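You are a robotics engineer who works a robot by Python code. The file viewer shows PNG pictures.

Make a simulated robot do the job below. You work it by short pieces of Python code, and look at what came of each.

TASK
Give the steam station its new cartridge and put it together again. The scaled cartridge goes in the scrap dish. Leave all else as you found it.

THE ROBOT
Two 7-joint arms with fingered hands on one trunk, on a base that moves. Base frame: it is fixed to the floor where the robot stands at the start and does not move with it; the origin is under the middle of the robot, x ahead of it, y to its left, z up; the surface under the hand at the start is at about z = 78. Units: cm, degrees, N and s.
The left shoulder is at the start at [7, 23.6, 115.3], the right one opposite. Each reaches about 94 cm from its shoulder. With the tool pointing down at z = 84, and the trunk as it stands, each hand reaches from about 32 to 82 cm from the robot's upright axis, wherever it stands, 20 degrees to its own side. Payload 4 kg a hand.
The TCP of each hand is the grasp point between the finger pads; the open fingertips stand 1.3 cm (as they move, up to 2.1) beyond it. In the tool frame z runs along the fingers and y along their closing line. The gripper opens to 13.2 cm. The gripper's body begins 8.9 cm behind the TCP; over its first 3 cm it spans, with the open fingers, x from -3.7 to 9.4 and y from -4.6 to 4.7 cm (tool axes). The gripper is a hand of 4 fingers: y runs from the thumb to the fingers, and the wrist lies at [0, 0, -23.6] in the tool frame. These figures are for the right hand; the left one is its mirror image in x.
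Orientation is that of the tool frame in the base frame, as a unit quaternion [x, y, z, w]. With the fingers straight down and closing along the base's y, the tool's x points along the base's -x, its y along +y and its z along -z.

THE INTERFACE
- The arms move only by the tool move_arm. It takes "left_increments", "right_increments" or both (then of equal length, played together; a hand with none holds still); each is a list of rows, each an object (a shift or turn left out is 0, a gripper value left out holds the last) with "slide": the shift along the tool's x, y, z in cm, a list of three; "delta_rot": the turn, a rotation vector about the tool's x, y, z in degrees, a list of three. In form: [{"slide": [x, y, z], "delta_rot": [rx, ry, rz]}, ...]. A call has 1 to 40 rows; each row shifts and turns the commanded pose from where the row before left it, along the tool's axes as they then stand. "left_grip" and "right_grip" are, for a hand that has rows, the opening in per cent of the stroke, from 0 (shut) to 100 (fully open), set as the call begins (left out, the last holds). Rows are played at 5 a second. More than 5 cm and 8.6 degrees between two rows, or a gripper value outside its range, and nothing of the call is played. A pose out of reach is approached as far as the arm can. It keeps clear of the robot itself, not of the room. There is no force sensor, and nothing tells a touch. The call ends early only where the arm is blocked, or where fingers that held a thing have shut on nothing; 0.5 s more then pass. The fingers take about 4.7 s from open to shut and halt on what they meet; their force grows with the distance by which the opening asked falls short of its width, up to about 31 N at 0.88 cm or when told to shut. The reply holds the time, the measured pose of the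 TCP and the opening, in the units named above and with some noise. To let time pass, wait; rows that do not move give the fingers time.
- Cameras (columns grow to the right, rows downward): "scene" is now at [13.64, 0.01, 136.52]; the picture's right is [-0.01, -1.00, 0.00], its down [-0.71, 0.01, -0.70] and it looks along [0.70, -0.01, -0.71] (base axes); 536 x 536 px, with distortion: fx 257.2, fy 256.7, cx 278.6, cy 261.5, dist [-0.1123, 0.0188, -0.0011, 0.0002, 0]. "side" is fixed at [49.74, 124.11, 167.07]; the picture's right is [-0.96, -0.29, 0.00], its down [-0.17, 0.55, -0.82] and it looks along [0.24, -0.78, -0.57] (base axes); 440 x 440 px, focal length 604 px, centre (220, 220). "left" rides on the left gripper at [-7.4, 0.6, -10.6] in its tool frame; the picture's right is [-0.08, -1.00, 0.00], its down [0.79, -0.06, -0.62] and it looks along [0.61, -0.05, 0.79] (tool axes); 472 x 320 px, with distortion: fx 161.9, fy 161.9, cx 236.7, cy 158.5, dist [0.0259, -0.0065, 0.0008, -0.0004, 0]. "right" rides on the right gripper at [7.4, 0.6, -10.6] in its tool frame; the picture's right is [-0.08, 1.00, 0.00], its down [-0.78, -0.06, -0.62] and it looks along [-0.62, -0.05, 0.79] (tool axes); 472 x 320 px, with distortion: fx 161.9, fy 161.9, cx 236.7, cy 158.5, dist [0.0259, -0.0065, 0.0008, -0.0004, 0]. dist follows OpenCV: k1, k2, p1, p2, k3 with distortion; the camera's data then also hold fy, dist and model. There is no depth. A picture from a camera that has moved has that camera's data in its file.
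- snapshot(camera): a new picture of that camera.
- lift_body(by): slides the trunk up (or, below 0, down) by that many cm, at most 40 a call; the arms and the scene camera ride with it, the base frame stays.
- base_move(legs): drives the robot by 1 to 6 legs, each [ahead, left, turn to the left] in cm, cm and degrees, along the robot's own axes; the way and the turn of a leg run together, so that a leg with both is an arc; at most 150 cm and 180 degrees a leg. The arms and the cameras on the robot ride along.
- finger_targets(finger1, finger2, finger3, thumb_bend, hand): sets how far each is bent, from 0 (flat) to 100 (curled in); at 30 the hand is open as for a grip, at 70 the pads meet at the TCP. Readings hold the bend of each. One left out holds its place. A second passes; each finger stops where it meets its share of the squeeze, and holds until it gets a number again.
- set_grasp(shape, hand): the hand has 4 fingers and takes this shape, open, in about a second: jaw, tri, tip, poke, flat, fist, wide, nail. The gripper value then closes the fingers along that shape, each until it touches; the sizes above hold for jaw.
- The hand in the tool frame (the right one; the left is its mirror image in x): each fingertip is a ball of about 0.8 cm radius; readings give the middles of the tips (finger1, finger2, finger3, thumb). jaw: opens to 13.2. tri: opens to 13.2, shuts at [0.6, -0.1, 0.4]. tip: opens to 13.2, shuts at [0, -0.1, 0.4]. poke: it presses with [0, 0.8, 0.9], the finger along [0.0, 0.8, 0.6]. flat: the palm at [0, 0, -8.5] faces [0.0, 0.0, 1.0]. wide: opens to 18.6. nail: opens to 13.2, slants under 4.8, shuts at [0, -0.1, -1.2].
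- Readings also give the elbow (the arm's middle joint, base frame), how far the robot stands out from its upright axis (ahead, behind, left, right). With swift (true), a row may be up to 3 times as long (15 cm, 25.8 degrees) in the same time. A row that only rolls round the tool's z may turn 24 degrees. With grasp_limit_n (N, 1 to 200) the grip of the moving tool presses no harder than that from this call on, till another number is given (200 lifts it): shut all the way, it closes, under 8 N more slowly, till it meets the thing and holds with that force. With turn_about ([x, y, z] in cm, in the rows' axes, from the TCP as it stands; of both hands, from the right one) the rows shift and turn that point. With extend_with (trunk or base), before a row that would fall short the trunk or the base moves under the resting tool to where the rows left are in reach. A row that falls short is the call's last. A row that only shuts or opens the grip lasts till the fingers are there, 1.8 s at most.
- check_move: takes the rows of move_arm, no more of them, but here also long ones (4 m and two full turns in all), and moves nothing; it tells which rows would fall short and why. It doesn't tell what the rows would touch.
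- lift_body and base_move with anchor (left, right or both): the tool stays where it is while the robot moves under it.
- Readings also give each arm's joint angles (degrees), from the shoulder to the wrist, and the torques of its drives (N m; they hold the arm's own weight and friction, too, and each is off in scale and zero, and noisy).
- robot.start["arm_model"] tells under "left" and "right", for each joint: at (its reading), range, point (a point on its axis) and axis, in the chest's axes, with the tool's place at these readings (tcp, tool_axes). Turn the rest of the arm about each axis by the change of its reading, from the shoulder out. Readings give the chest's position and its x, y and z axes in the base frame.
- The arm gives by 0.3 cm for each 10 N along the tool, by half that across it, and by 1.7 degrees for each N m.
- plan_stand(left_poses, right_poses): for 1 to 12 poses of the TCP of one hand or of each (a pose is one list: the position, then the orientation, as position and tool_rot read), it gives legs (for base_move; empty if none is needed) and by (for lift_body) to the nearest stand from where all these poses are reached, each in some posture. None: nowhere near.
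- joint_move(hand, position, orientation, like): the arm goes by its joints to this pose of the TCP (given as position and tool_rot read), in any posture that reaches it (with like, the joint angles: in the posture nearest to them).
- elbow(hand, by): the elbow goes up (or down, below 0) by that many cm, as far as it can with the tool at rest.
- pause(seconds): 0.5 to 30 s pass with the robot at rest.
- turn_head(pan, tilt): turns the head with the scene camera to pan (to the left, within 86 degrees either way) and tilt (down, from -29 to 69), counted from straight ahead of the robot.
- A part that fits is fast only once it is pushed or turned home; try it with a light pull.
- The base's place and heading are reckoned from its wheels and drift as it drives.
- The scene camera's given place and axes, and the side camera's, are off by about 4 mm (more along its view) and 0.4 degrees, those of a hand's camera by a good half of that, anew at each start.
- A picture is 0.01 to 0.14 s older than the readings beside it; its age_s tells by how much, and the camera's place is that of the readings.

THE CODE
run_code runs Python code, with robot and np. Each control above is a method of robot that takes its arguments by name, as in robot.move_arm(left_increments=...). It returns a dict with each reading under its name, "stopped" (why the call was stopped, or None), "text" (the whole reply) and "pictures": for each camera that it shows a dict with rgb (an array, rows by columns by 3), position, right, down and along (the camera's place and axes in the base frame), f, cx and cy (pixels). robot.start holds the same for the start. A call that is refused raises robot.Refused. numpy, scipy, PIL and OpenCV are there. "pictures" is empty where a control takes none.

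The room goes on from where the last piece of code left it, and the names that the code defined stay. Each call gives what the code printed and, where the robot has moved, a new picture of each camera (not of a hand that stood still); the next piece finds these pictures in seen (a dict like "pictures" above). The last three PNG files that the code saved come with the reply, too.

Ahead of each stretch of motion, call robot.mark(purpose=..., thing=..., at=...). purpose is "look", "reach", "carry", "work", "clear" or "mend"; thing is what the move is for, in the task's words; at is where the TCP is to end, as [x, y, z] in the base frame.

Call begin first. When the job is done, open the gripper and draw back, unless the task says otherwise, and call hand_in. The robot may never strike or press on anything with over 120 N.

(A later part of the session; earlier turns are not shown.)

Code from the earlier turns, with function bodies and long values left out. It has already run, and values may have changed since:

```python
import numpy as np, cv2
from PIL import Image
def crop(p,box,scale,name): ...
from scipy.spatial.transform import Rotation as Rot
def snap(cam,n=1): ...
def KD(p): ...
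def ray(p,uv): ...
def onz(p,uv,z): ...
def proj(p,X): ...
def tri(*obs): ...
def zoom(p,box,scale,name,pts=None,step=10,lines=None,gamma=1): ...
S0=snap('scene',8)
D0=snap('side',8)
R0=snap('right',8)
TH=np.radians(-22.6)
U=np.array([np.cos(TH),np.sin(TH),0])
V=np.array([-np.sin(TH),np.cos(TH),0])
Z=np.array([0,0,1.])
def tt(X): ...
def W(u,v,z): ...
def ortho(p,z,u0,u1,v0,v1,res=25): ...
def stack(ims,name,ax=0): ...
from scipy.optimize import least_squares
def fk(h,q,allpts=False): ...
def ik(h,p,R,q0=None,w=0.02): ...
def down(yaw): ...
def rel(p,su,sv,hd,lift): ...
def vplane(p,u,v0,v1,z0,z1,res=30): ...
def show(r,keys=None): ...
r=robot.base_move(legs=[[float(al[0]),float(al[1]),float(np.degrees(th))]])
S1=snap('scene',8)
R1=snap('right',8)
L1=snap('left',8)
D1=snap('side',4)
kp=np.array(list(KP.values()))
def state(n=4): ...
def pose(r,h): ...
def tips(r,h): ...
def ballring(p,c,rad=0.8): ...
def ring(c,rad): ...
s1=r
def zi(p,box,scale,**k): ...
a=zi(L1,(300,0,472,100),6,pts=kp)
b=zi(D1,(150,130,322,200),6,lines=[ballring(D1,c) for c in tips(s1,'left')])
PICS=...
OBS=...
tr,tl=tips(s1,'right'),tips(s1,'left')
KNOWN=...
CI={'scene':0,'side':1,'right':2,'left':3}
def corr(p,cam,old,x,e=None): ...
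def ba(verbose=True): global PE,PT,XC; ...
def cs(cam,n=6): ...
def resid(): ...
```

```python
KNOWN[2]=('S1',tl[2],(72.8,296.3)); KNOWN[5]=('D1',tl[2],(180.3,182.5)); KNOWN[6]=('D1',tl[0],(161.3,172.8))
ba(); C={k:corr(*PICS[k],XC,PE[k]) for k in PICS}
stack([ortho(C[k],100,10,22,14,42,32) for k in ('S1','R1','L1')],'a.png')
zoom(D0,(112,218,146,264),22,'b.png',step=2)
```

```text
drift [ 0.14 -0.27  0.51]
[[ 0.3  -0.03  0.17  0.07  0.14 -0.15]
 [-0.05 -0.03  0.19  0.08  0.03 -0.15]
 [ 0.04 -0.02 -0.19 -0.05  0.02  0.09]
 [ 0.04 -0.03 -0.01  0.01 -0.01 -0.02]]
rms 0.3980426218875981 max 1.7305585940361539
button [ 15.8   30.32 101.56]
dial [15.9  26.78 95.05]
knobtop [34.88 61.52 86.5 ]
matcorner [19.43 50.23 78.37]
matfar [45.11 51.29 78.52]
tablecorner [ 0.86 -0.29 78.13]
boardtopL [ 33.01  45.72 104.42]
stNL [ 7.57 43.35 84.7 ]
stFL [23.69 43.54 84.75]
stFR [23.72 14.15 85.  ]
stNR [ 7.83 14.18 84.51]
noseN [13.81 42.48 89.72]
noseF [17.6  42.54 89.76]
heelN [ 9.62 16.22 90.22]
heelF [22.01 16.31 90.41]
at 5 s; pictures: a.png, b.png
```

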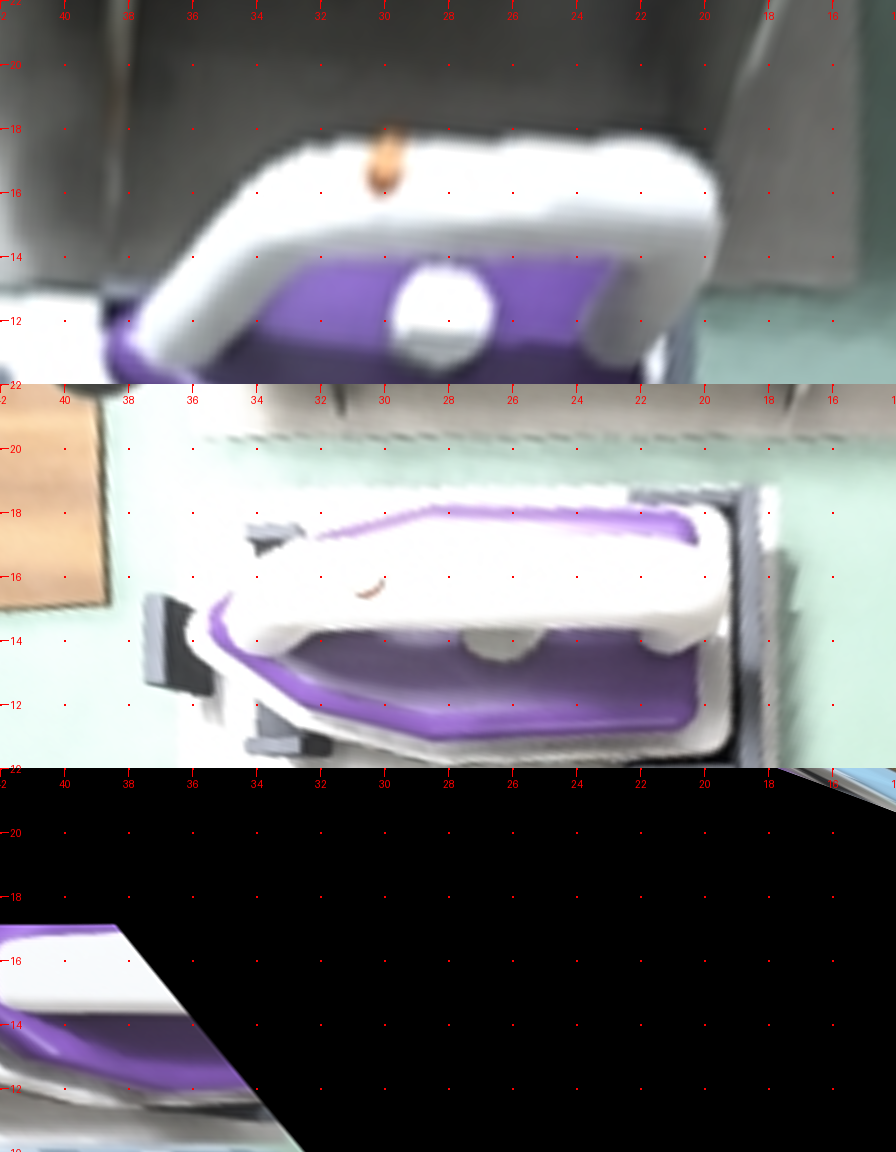

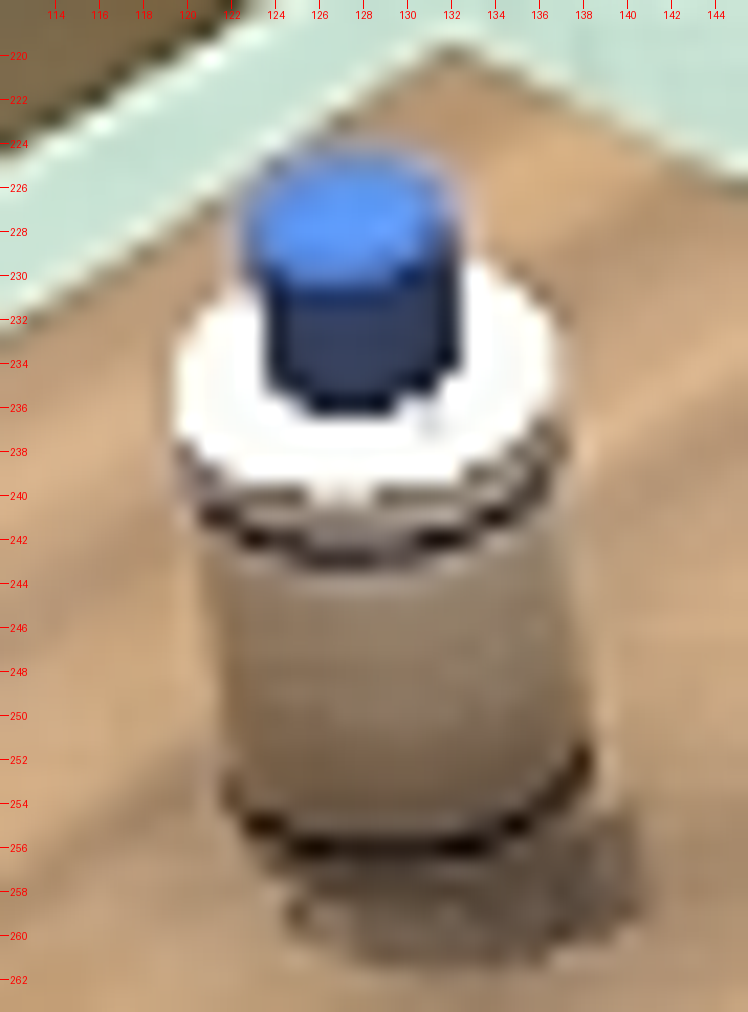

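```python
from scipy.interpolate import PchipInterpolator
def Rd(yaw): return down(yaw+np.degrees(TH))
def yawof(R): return np.degrees(np.arctan2(-R[:,1]@U,R[:,1]@V))
last=s1
CMD={h:pose(last,h) for h in('left','right')}
def path(h,wps,step=3.5,rstep=7.5,n=None,ease=True):
    """wps: list of (table uvz, yaw or matrix); smooth path from the commanded pose"""
    p0,R0_=CMD[h]; P=[p0]; RV=[np.zeros(3)]
    for p,y in wps:
        P.append(W(*p)); R=Rd(y) if np.isscalar(y) else y
        RV.append(Rot.from_matrix(R@R0_.T).as_rotvec(degrees=True))
    B=np.stack([U,V,Z]); P=np.array(P)@B.T; RV=np.array(RV)
    d=np.maximum(np.linalg.norm(np.diff(P,axis=0),axis=1)/step,np.linalg.norm(np.diff(RV,axis=0),axis=1)/rstep)
    t=np.r_[0,np.cumsum(np.maximum(d,1e-3))]; f=PchipInterpolator(t,np.c_[P,RV])
    ts=np.linspace(0,t[-1],600); Q=f(ts); dq=np.diff(Q,axis=0)
    s=np.r_[0,np.cumsum(np.maximum(np.linalg.norm(dq[:,:3],axis=1)/step,np.linalg.norm(dq[:,3:],axis=1)/rstep)+1e-9)]
    if n is None: n=max(1,int(np.ceil(s[-1]+(1.3 if ease and s[-1]>1 else 0))))
    w=np.ones(n)
    if ease and n>=3: w[0]=.6; w[-1]=.35; w[-2]=.75 if n>3 else 1
    Q=f(np.interp(np.cumsum(w)/w.sum()*s[-1],s,ts))
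    return [(q[:3]@B,Rot.from_rotvec(q[3:],degrees=True).as_matrix()@R0_) for q in Q]
def rows(h,poses):
    p,R=CMD[h]; out=[]
    for q,S in poses:
        out.append({'slide':(R.T@(q-p)).round(4).tolist(),'delta_rot':Rot.from_matrix(R.T@S).as_rotvec(degrees=True).round(4).tolist()}); p,R=q,S
    return out
def rep(r,hs=('left','right')):
    print('t',r['clock'],'stopped',r['stopped'],'chest',r['chest position'])
    for h in hs:
        p,R=pose(r,h)
        print(' ',h,tt(p),'cmd',tt(CMD[h][0]),'yaw %.1f'%yawof(R),'tilt',np.degrees([R[:,2]@U,R[:,2]@V]).round(1),'open',r[h+'_opening'],'\n    q',r[h+'_joint angles'],'tq',r[h+'_joint torques'],'\n    tips',r[h+'_fingertips'],'bend',r[h+'_bend'])
def go(left=None,right=None,**kw):
    global last
    a={}
    for h,ps in(('left',left),('right',right)):
        if ps is not None: a[h+'_increments']=rows(h,ps)
    r=robot.move_arm(**a,**kw); last=r
    for h,ps in(('left',left),('right',right)):
        if ps is not None: CMD[h]=ps[-1] if not r['stopped'] else pose(r,h)
    rep(r,[h for h,ps in(('left',left),('right',right)) if ps is not None])
    if r['stopped']: print(r['text'])
    return r
def hold(h,n): return [CMD[h]]*n
def chk(h,ps): print(robot.check_move(**{h+'_increments':rows(h,ps)})['text'])
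ps=path('right',[((15.8,27.2,106),84),((15.75,27.5,100.7),90.3)],step=2.5,rstep=8)
for p,R in ps: print(tt(p),round(yawof(R)))
chk('right',ps)
```

```text
[ 16.72  22.92 117.  ] -1
[ 16.63  23.32 116.88] 7
[ 16.54  23.72 116.65] 15
[ 16.45  24.12 116.29] 23
[ 16.36  24.52 115.79] 30
[ 16.27  24.91 115.14] 38
[ 16.19  25.31 114.3 ] 46
[ 16.1   25.71 113.26] 54
[ 16.02  26.1  111.95] 62
[ 15.94  26.49 110.33] 70
[ 15.86  26.88 108.25] 77
[ 15.8   27.22 105.83] 84
[ 15.77  27.39 103.39] 88
[ 15.75  27.47 101.56] 90
[ 15.75  27.5  100.7 ] 90
every row is in reach
right fingertips at the last pose, as now bent (base frame): [[64.2, -0.7, 100.2], [65.0, 1.5, 100.2], [65.9, 3.6, 100.2], [78.8, -4.2, 100.3]]
at 5 s; pictures: scene, side
```

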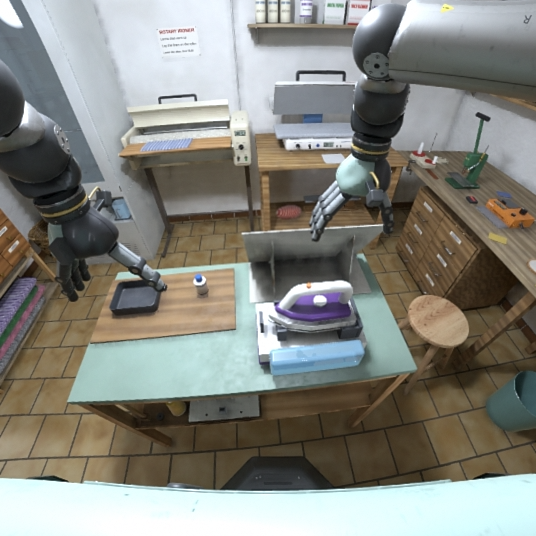

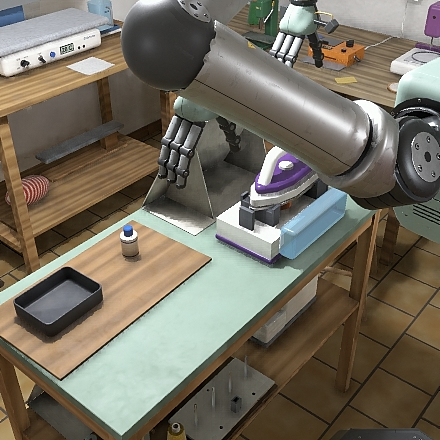

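```python
robot.mark(purpose='reach',thing='iron',at=W(15.75,27.5,100.7).round(1).tolist())
r=go(right=ps,right_grip=42)
R2=cs('right'); S2=cs('scene')
print([tt(t) for t in tips(r,'right')])
hl=[[W(15.75+du,v,100.1+dz) for v in np.linspace(22,32,8)] for du,dz in[(-1.35,0),(1.35,0)]]
zoom(R2,(100,0,380,260),3.6,'a.png',step=20,lines=hl)
zoom(S2,(245,230,385,385),6,'b.png',lines=hl)
```

```text
t 9.3 stopped None chest [30.93, 32.75, 127.43]
  right [ 15.62  27.37 100.62] cmd [ 15.75  27.5  100.7 ] yaw 90.3 tilt [ 0.  -0.2] open 5.56 
    q [123.1, 18.6, -128.3, 103.2, -57.4, 24.4, -14.6] tq [30.02, 1.19, 5.78, -3.18, -0.11, -0.07, 0.11] 
    tips [[2.23, 3.59, 0.47], [-0.03, 3.6, 0.52], [-2.32, 3.55, 0.54], [-0.02, -3.81, 0.3]] bend [53.0, 53.0, 53.0, 53.0]
[array([ 12.04,  25.13, 100.15]), array([ 12.02,  27.39, 100.1 ]), array([ 12.06,  29.68, 100.07]), array([ 19.43,  27.41, 100.32])]
at 9 s; pictures: scene, right, side, a.png, b.png
```

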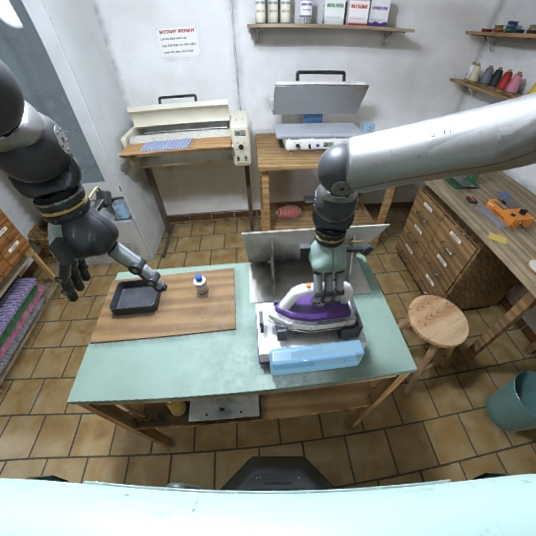

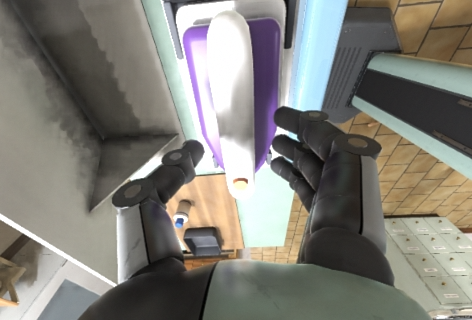

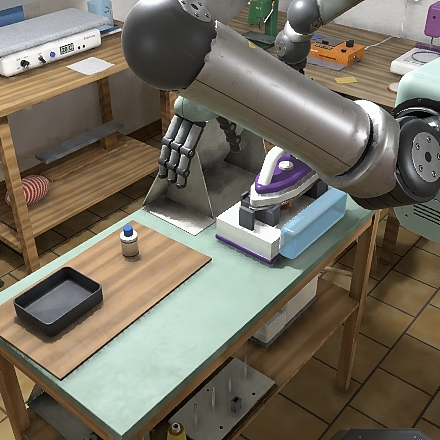

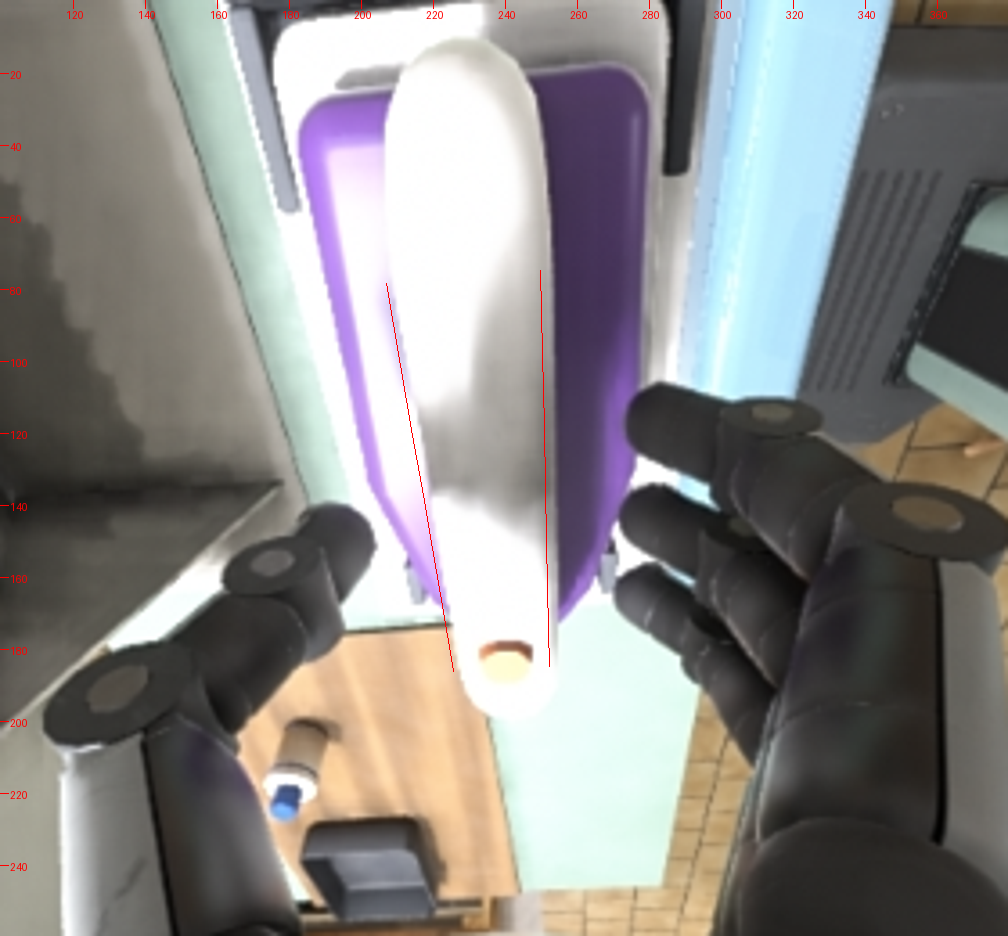

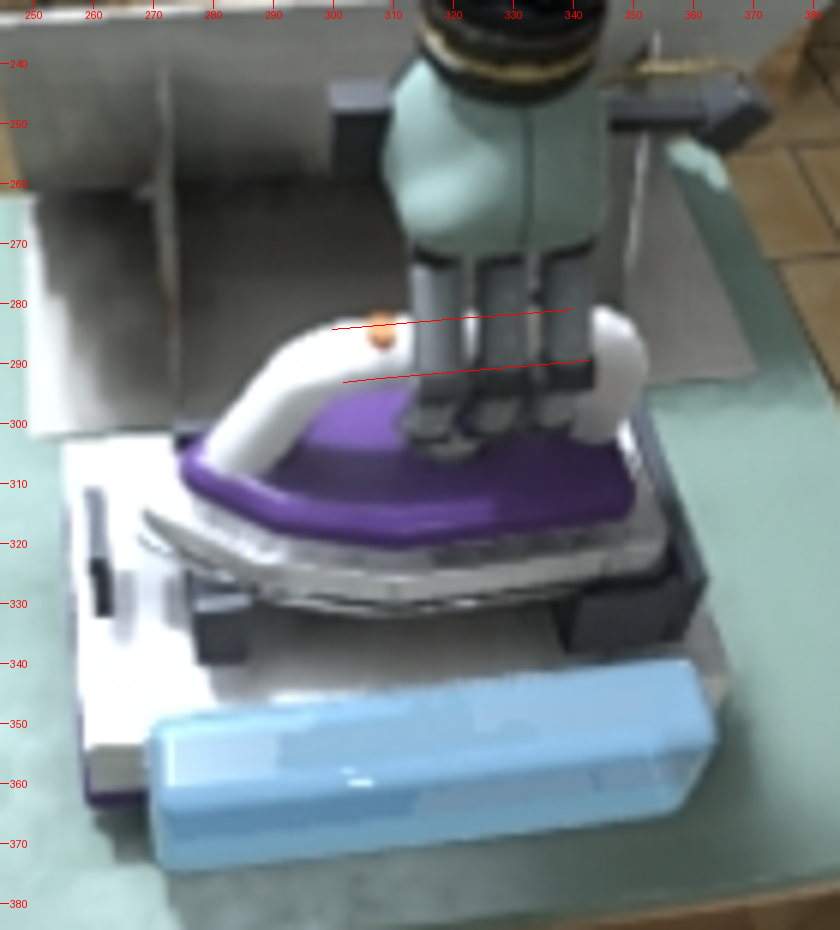

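```python
ps=path('right',[((15.72,27.55,100.4),90.3)],n=2)
r=go(right=ps+[ps[-1]],right_grip=0)
g_iron=r; GI=CMD['right']
R3=cs('right'); S3=cs('scene')
zoom(R3,(100,0,380,260),3.6,'a.png',step=20,lines=hl)
```

```text
t 10.4 stopped None chest [30.93, 32.75, 127.43]
  right [ 15.61  27.42 100.35] cmd [ 15.72  27.55 100.4 ] yaw 90.3 tilt [ 0.  -0.2] open 3.4 
    q [122.7, 18.4, -128.2, 103.2, -57.3, 24.1, -14.4] tq [30.43, 1.56, 5.75, -3.16, -0.09, -0.06, 0.06] 
    tips [[2.33, 2.33, 0.54], [0.0, 2.41, 0.47], [-2.24, 2.4, 0.53], [-0.01, -2.73, 0.43]] bend [60.0, 60.0, 60.0, 59.0]
at 11 s; pictures: scene, right, side, a.png
```

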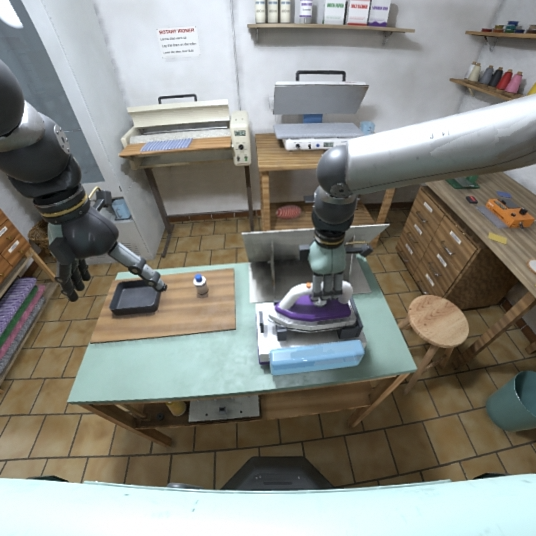

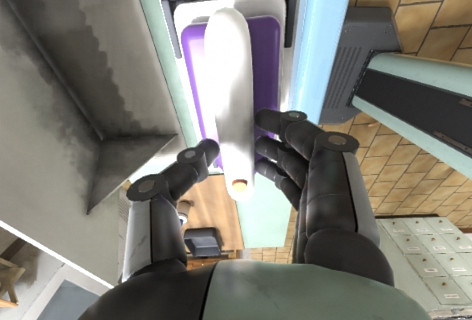

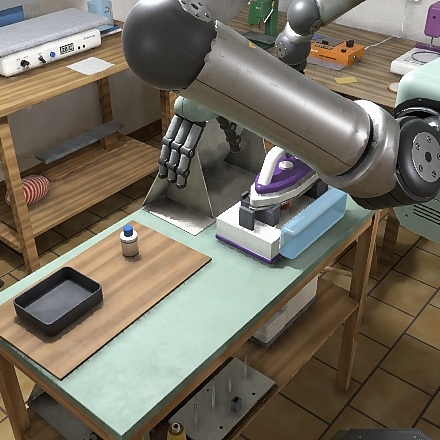

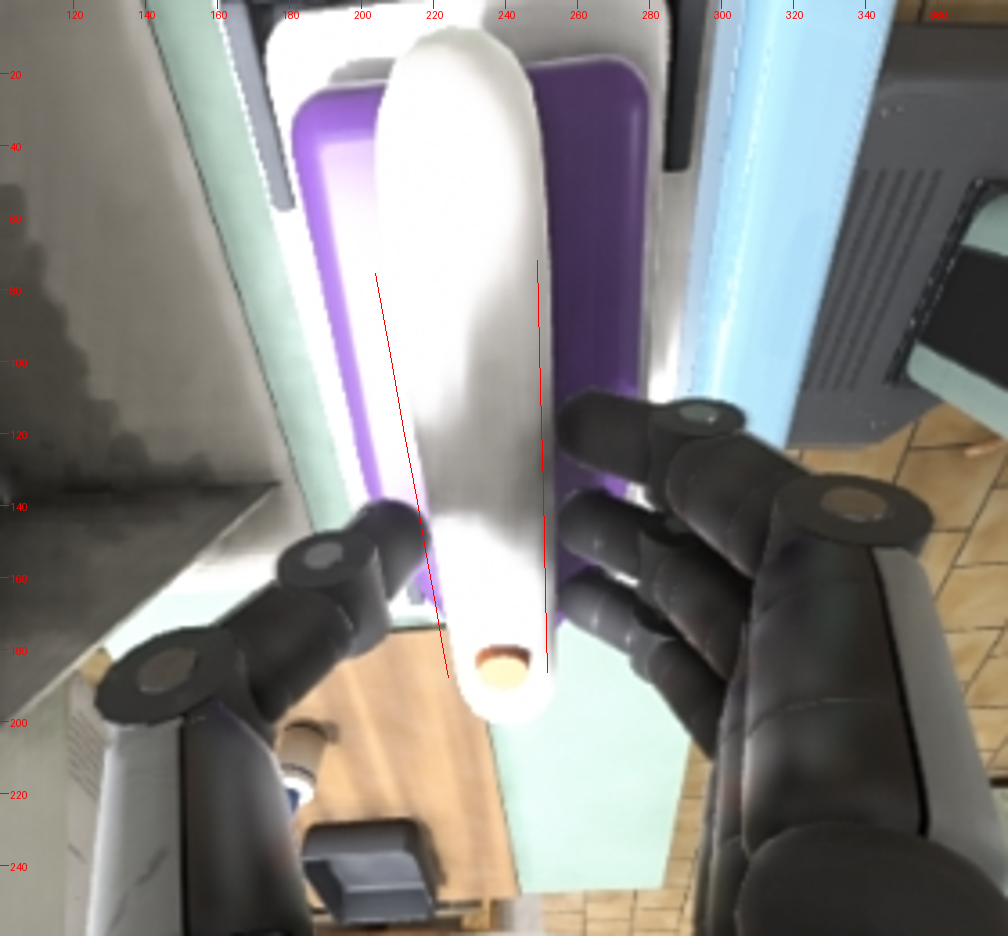

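```python
r=go(right=hold('right',1),right_grip=0)
g_iron=r; R3=cs('right'); S3=cs('scene')
if 2.0<r['right_opening']<3.2:
    robot.mark(purpose='carry',thing='iron',at=W(15.72,27.55,105).round(1).tolist())
    r=go(right=path('right',[((15.72,27.55,105),90.3)],step=1.0))
R4=cs('right'); S4=cs('scene'); D4=cs('side')
stack([zi(R3,(150,0,330,230),3),zi(R4,(150,0,330,230),3)],'a.png',1)
zoom(D4,(205,120,355,275),6,'b.png')
```

```text
t 11.3 stopped None chest [30.96, 32.73, 127.42]
  right [ 15.54  27.42 100.22] cmd [ 15.72  27.55 100.4 ] yaw 90.3 tilt [-0.1 -0.2] open 2.42 
    q [122.7, 18.4, -128.3, 103.1, -57.3, 24.2, -14.4] tq [30.44, 1.1, 6.0, -3.45, -0.24, -0.06, 0.02] 
    tips [[2.28, 1.87, 0.5], [0.01, 1.91, 0.5], [-2.31, 1.85, 0.44], [-0.03, -2.08, 0.28]] bend [64.0, 64.0, 64.0, 62.0]
t 12.8 stopped None chest [31.04, 32.8, 127.29]
  right [ 15.48  27.36 104.95] cmd [ 15.72  27.55 105.  ] yaw 90.3 tilt [-0.1 -0.2] open 2.37 
    q [127.4, 19.3, -125.9, 103.4, -60.7, 29.0, -15.3] tq [35.69, 1.56, 8.12, -5.06, -0.16, 0.01, 0.05] 
    tips [[2.28, 1.87, 0.5], [0.01, 1.91, 0.5], [-2.31, 1.85, 0.44], [-0.03, -2.08, 0.28]] bend [64.0, 64.0, 64.0, 62.0]
at 13 s; pictures: scene, right, side, a.png, b.png
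```

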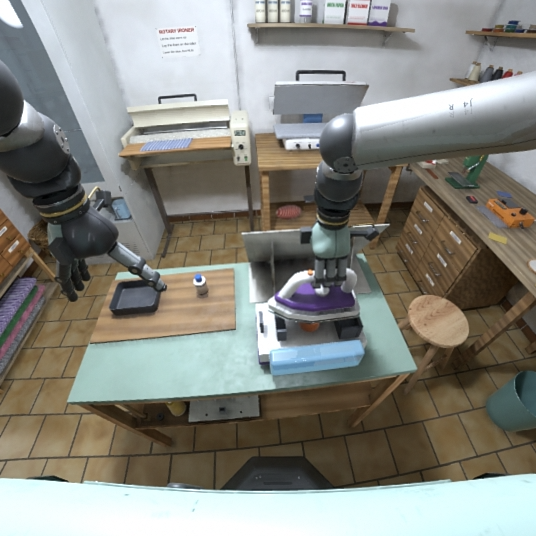

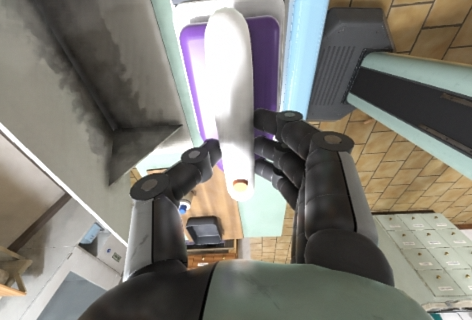

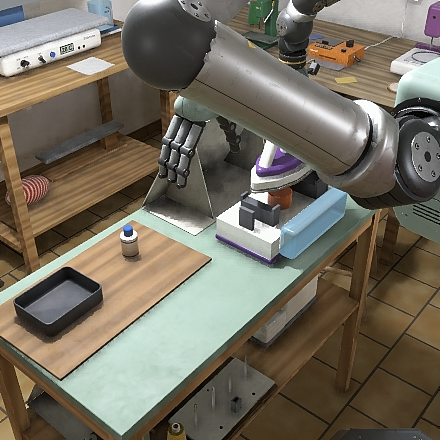

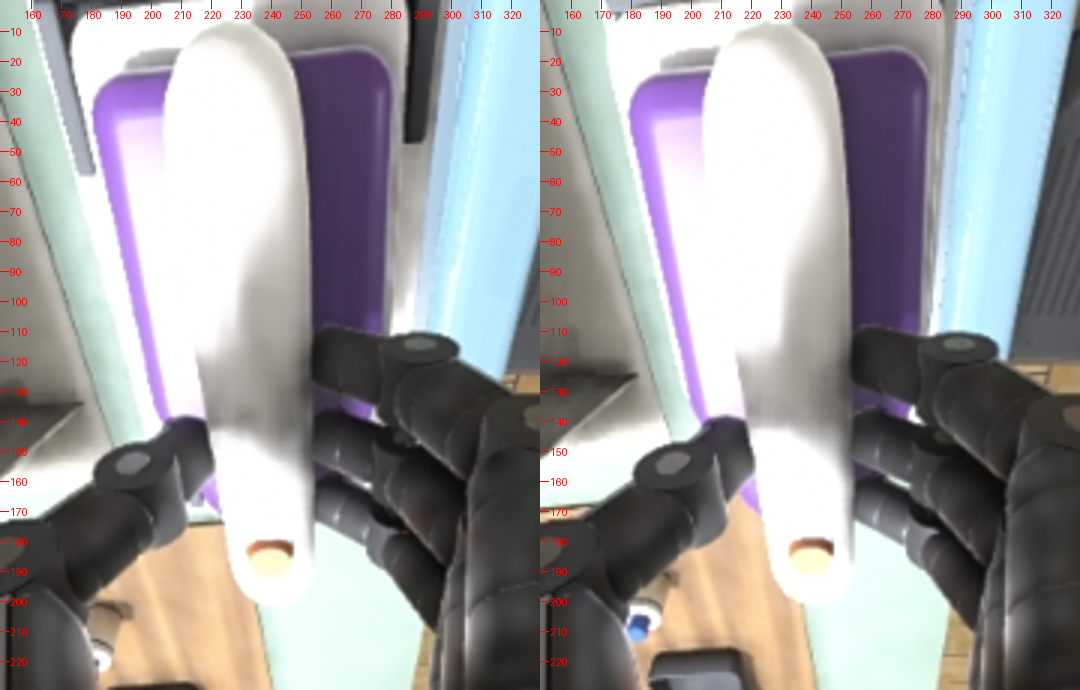

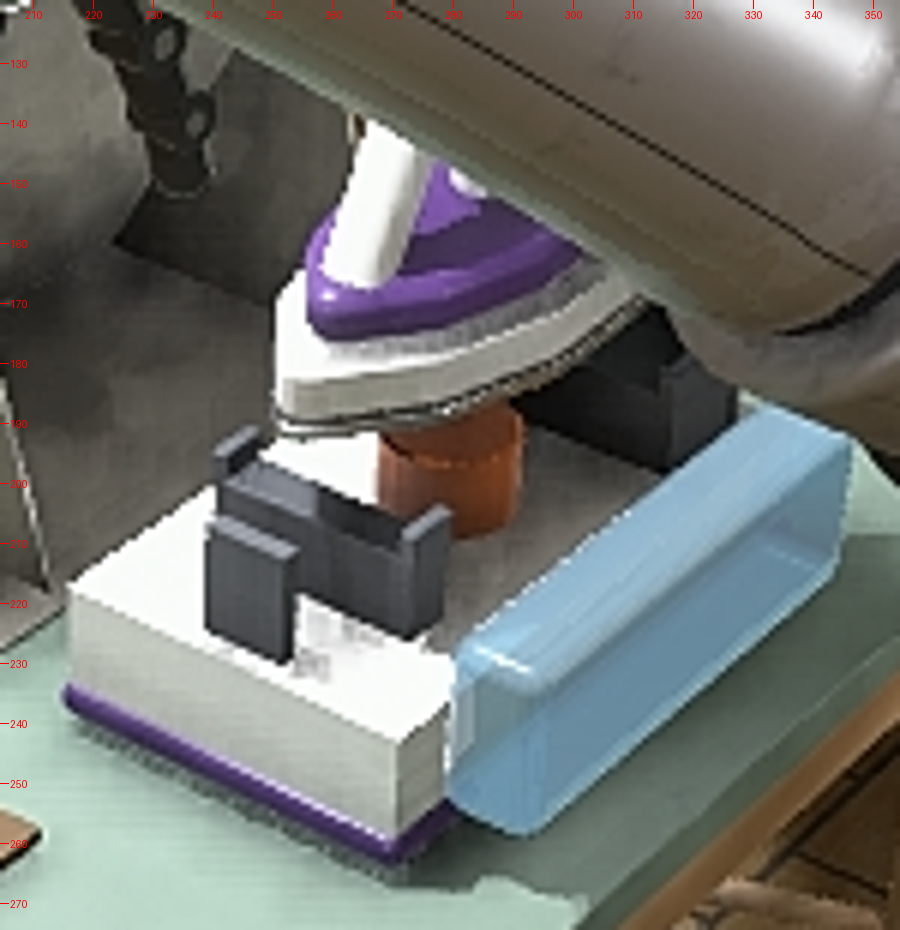

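```python
robot.mark(purpose='carry',thing='iron',at=W(12.5,4.5,105.5).round(1).tolist())
r=go(right=path('right',[((12.5,4.5,105.5),25)],step=2.2,rstep=6))
R5=cs('right'); S5r=snap('scene',8); D5r=snap('side',8); S5=corr(S5r,'scene',False,XC); D5=corr(D5r,'side',True,XC)
stack([zi(R3,(150,0,330,230),3),zi(R5,(150,0,330,230),3)],'a.png',1)
zoom(D5,(230,160,330,240),10,'b.png',step=5)
zoom(S5,(250,280,375,360),8.5,'c.png',step=5)
```

```text
t 16.6 stopped None chest [30.93, 32.71, 127.23]
  right [ 12.41   4.36 105.56] cmd [ 12.5   4.5 105.5] yaw 25.1 tilt [-0.2  0.1] open 2.34 
    q [131.5, 49.6, -131.7, 104.5, -75.7, 22.6, 17.6] tq [32.23, -5.09, 9.6, -3.84, -0.02, -0.08, 0.07] 
    tips [[2.28, 1.87, 0.5], [0.01, 1.91, 0.5], [-2.31, 1.85, 0.44], [-0.03, -2.08, 0.28]] bend [64.0, 64.0, 64.0, 62.0]
at 17 s; pictures: scene, right, side, a.png, b.png, c.png
```

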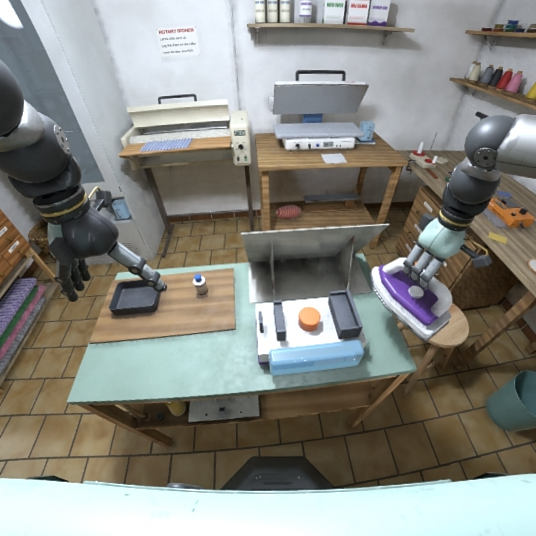

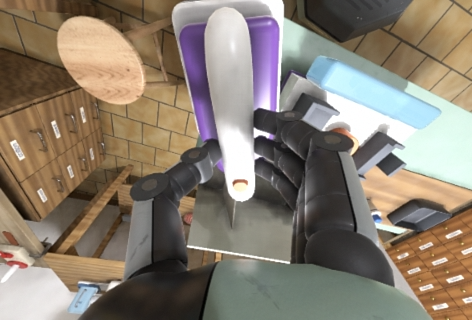

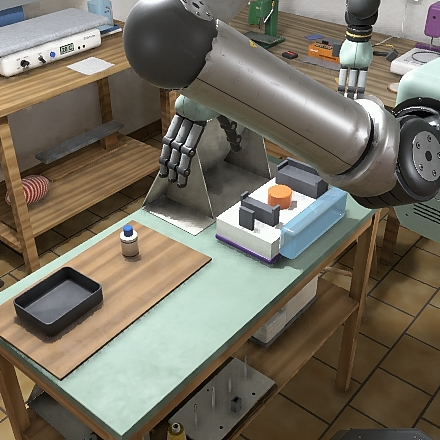

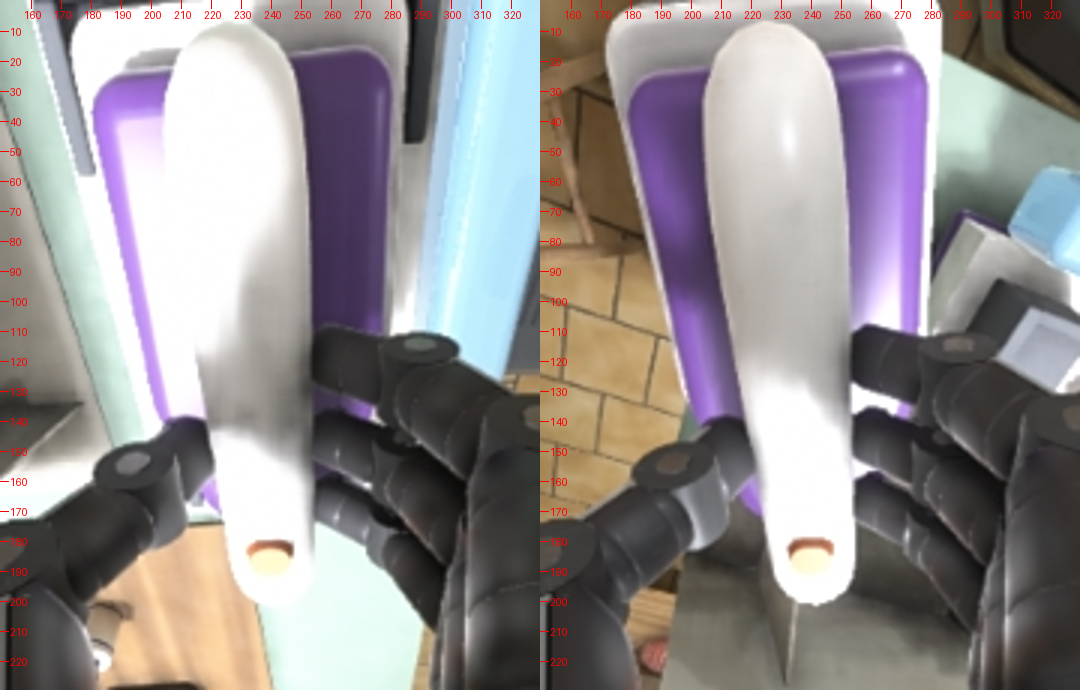

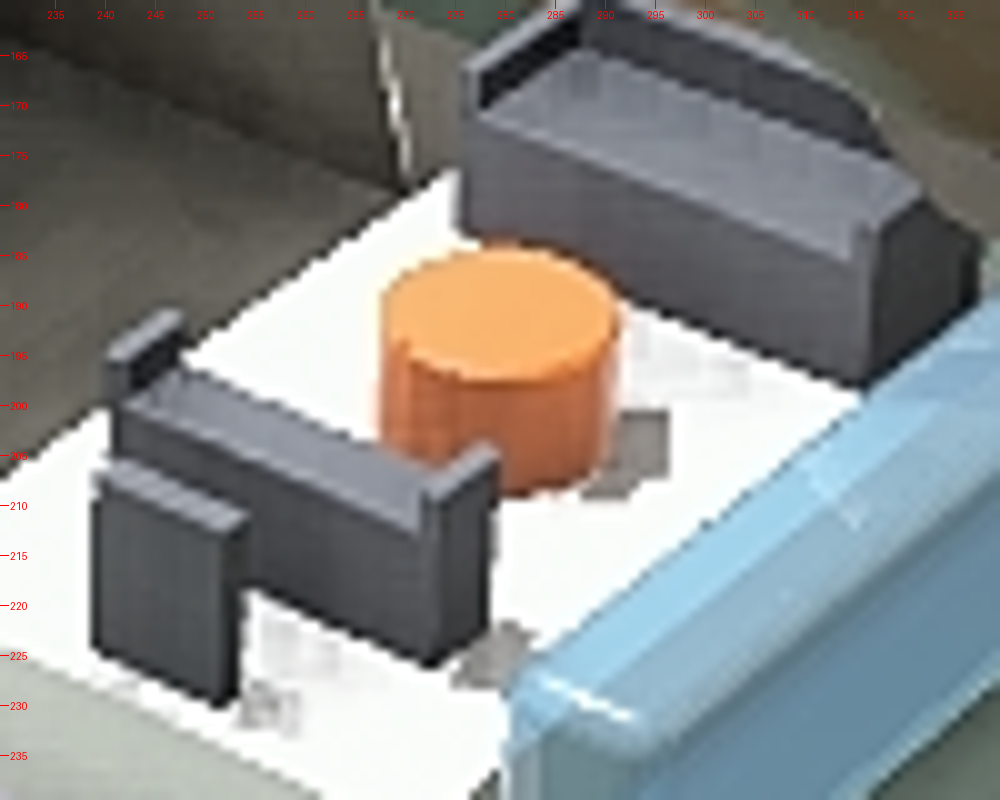

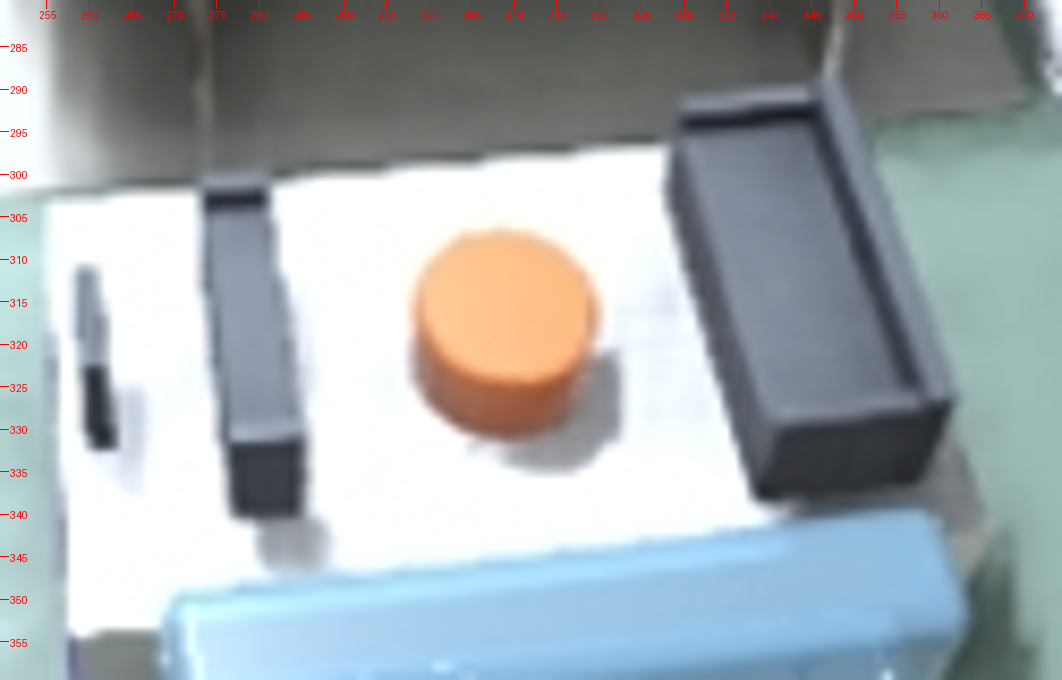

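```python
X,e=tri((S5,(309.1,315.3)),(D5,(279.5,190.6))); print(tt(X),e)
cap=tt(X)
for nm,a,b in [('nose guide near top',(280.7,330),(275.5,206.8)),('nose guide far top',(277,300.7),(244,193)),('heel near front top',(340.3,328),(316,182.2)),('heel far front top',(329.5,291.5),(276.3,166.3)),('heel near front bottom',(338.5,338.6),(316,198.3)),('nose block bottom',(276.7,340.6),(272.5,226.3))]:
    X,e=tri((S5,a),(D5,b)); print(nm,tt(X),e)
L=[ring(W(*cap),2.7),ring(W(cap[0],cap[1],84.75),2.7)]
stack([zi(S5,(290,298,330,338),13,lines=L),zi(D5,(260,176,300,216),13,lines=L)],'a.png',1)
nc=tt(PT['knobtop'])
def cart(c,zb): return [ring(W(c[0],c[1],zb+dz),rr) for dz,rr in[(0,1.75),(6.0,1.8),(6.0,1.0),(8.05,1.0)]]
L=cart(nc,78.45)
stack([zi(S5,(183,266,219,302),12,lines=L),zi(D5,(111,222,147,258),12,lines=L),zi(C['R1'],(365,95,401,131),12,lines=L)],'b.png',1)
zoom(R2,(160,190,200,235),18,'c.png',lines=L)
```

```text
[15.6  28.82 88.3 ] [0.08, 0.08]
nose guide near top [11.02 37.13 89.82] [0.01, 0.01]
nose guide far top [20.23 37.15 89.82] [0.01, 0.01]
heel near front top [ 9.85 21.79 89.77] [0.03, 0.03]
heel far front top [21.82 21.78 89.82] [0.04, 0.04]
heel near front bottom [ 9.37 21.59 85.1 ] [0.08, 0.08]
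nose block bottom [10.7  38.22 84.99] [0.07, 0.07]
at 17 s; pictures: a.png, b.png, c.png
```

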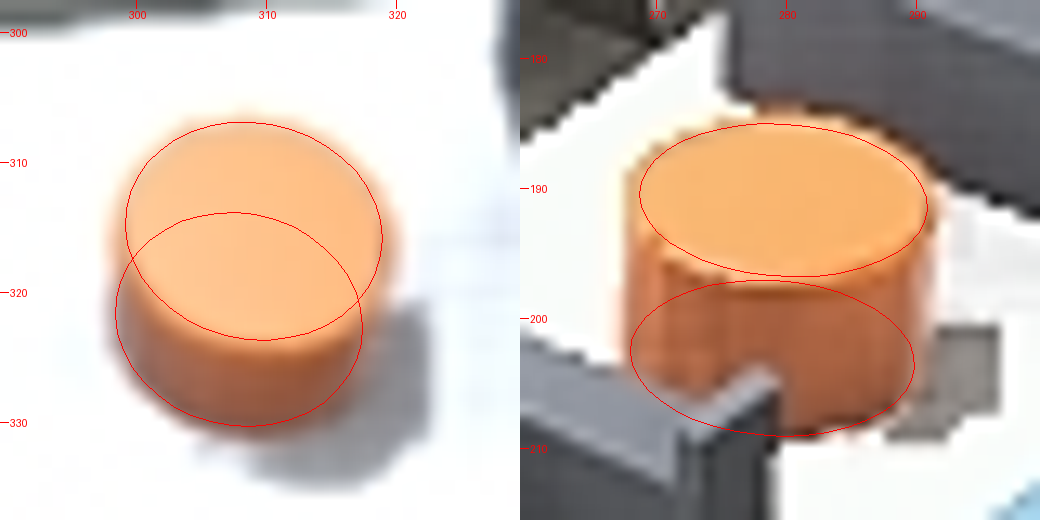

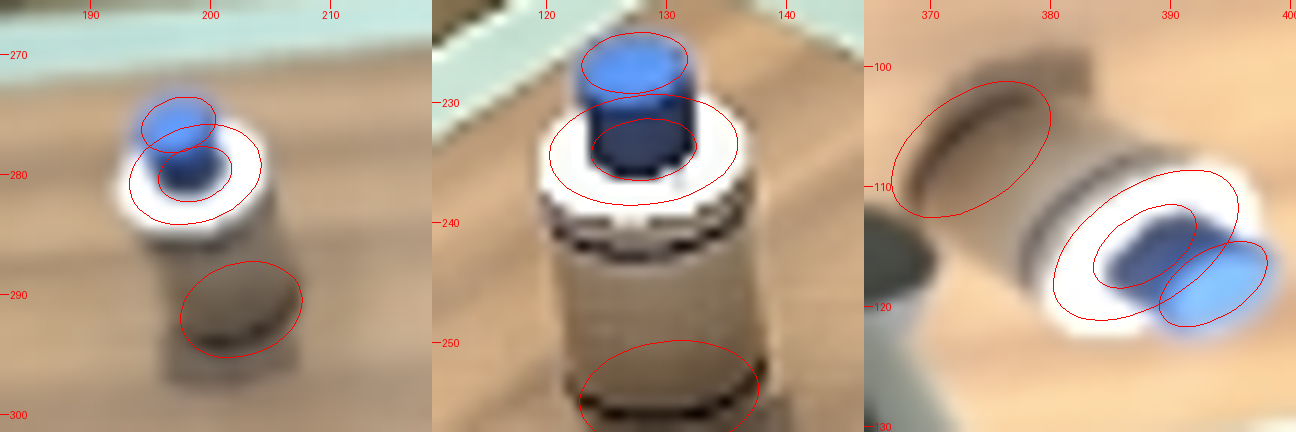

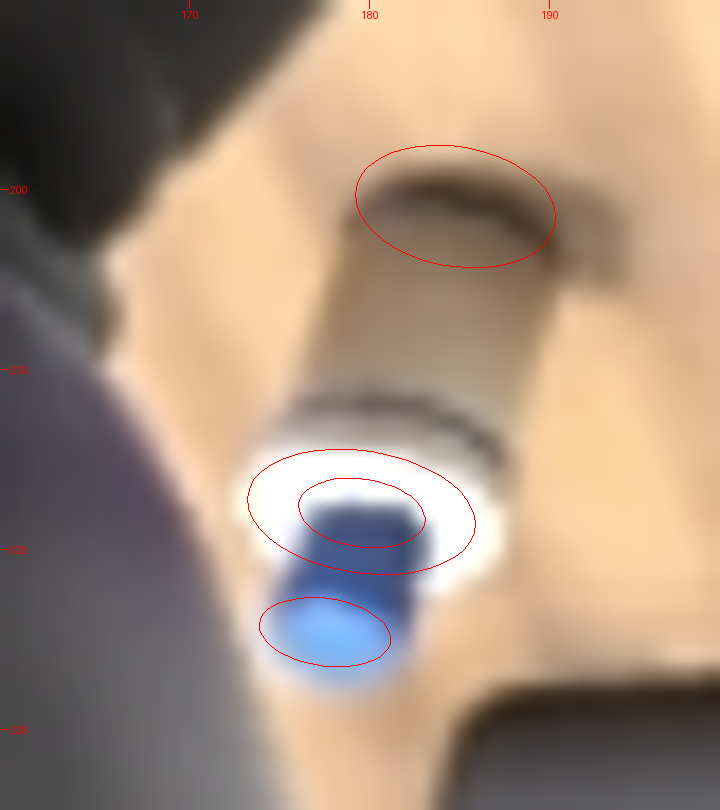

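```python
ps=path('left',[((15.3,30.5,101),68),((15.62,28.85,92.5),72)],step=4)
c=robot.check_move(left_increments=rows('left',ps))['text']; print(c)
if c.startswith('every row'):
    robot.mark(purpose='reach',thing='cap of the steam station',at=W(15.62,28.85,87).round(1).tolist())
    r=go(left=ps,left_grip=60)
    L6r=snap('left',6); L6=corr(L6r,'left',False,XC); S6=cs('scene'); D6=cs('side')
    L=[ring(W(15.62,28.85,88.3),2.9),ring(W(15.62,28.85,84.9),2.9)]
    zoom(L6,(130,30,350,200),5,'a.png',lines=L,pts=np.array(list(PT.values())))
    zoom(L6,(190,80,290,170),10,'b.png',gamma=2)
```

```text
every row is in reach
left fingertips at the last pose, as now bent (base frame): [[68.1, 6.6, 92.1], [66.6, 4.8, 92.1], [65.1, 3.1, 92.1], [78.0, -4.9, 92.2]]
t 20.6 stopped None chest [30.92, 32.44, 127.35]
  left [15.5  28.65 92.64] cmd [15.62 28.85 92.5 ] yaw 71.9 tilt [0.2 0.2] open 7.86 
    q [104.5, -9.3, -118.1, 76.0, -63.5, 20.7, -15.9] tq [20.43, 2.74, 7.39, -3.05, -0.23, 0.02, 0.02] 
    tips [[-2.34, 4.65, 0.54], [-0.02, 4.71, 0.37], [2.32, 4.68, 0.49], [0.01, -4.88, 0.41]] bend [46.0, 46.0, 46.0, 47.0]
at 21 s; pictures: scene, left, side, a.png, b.png
```

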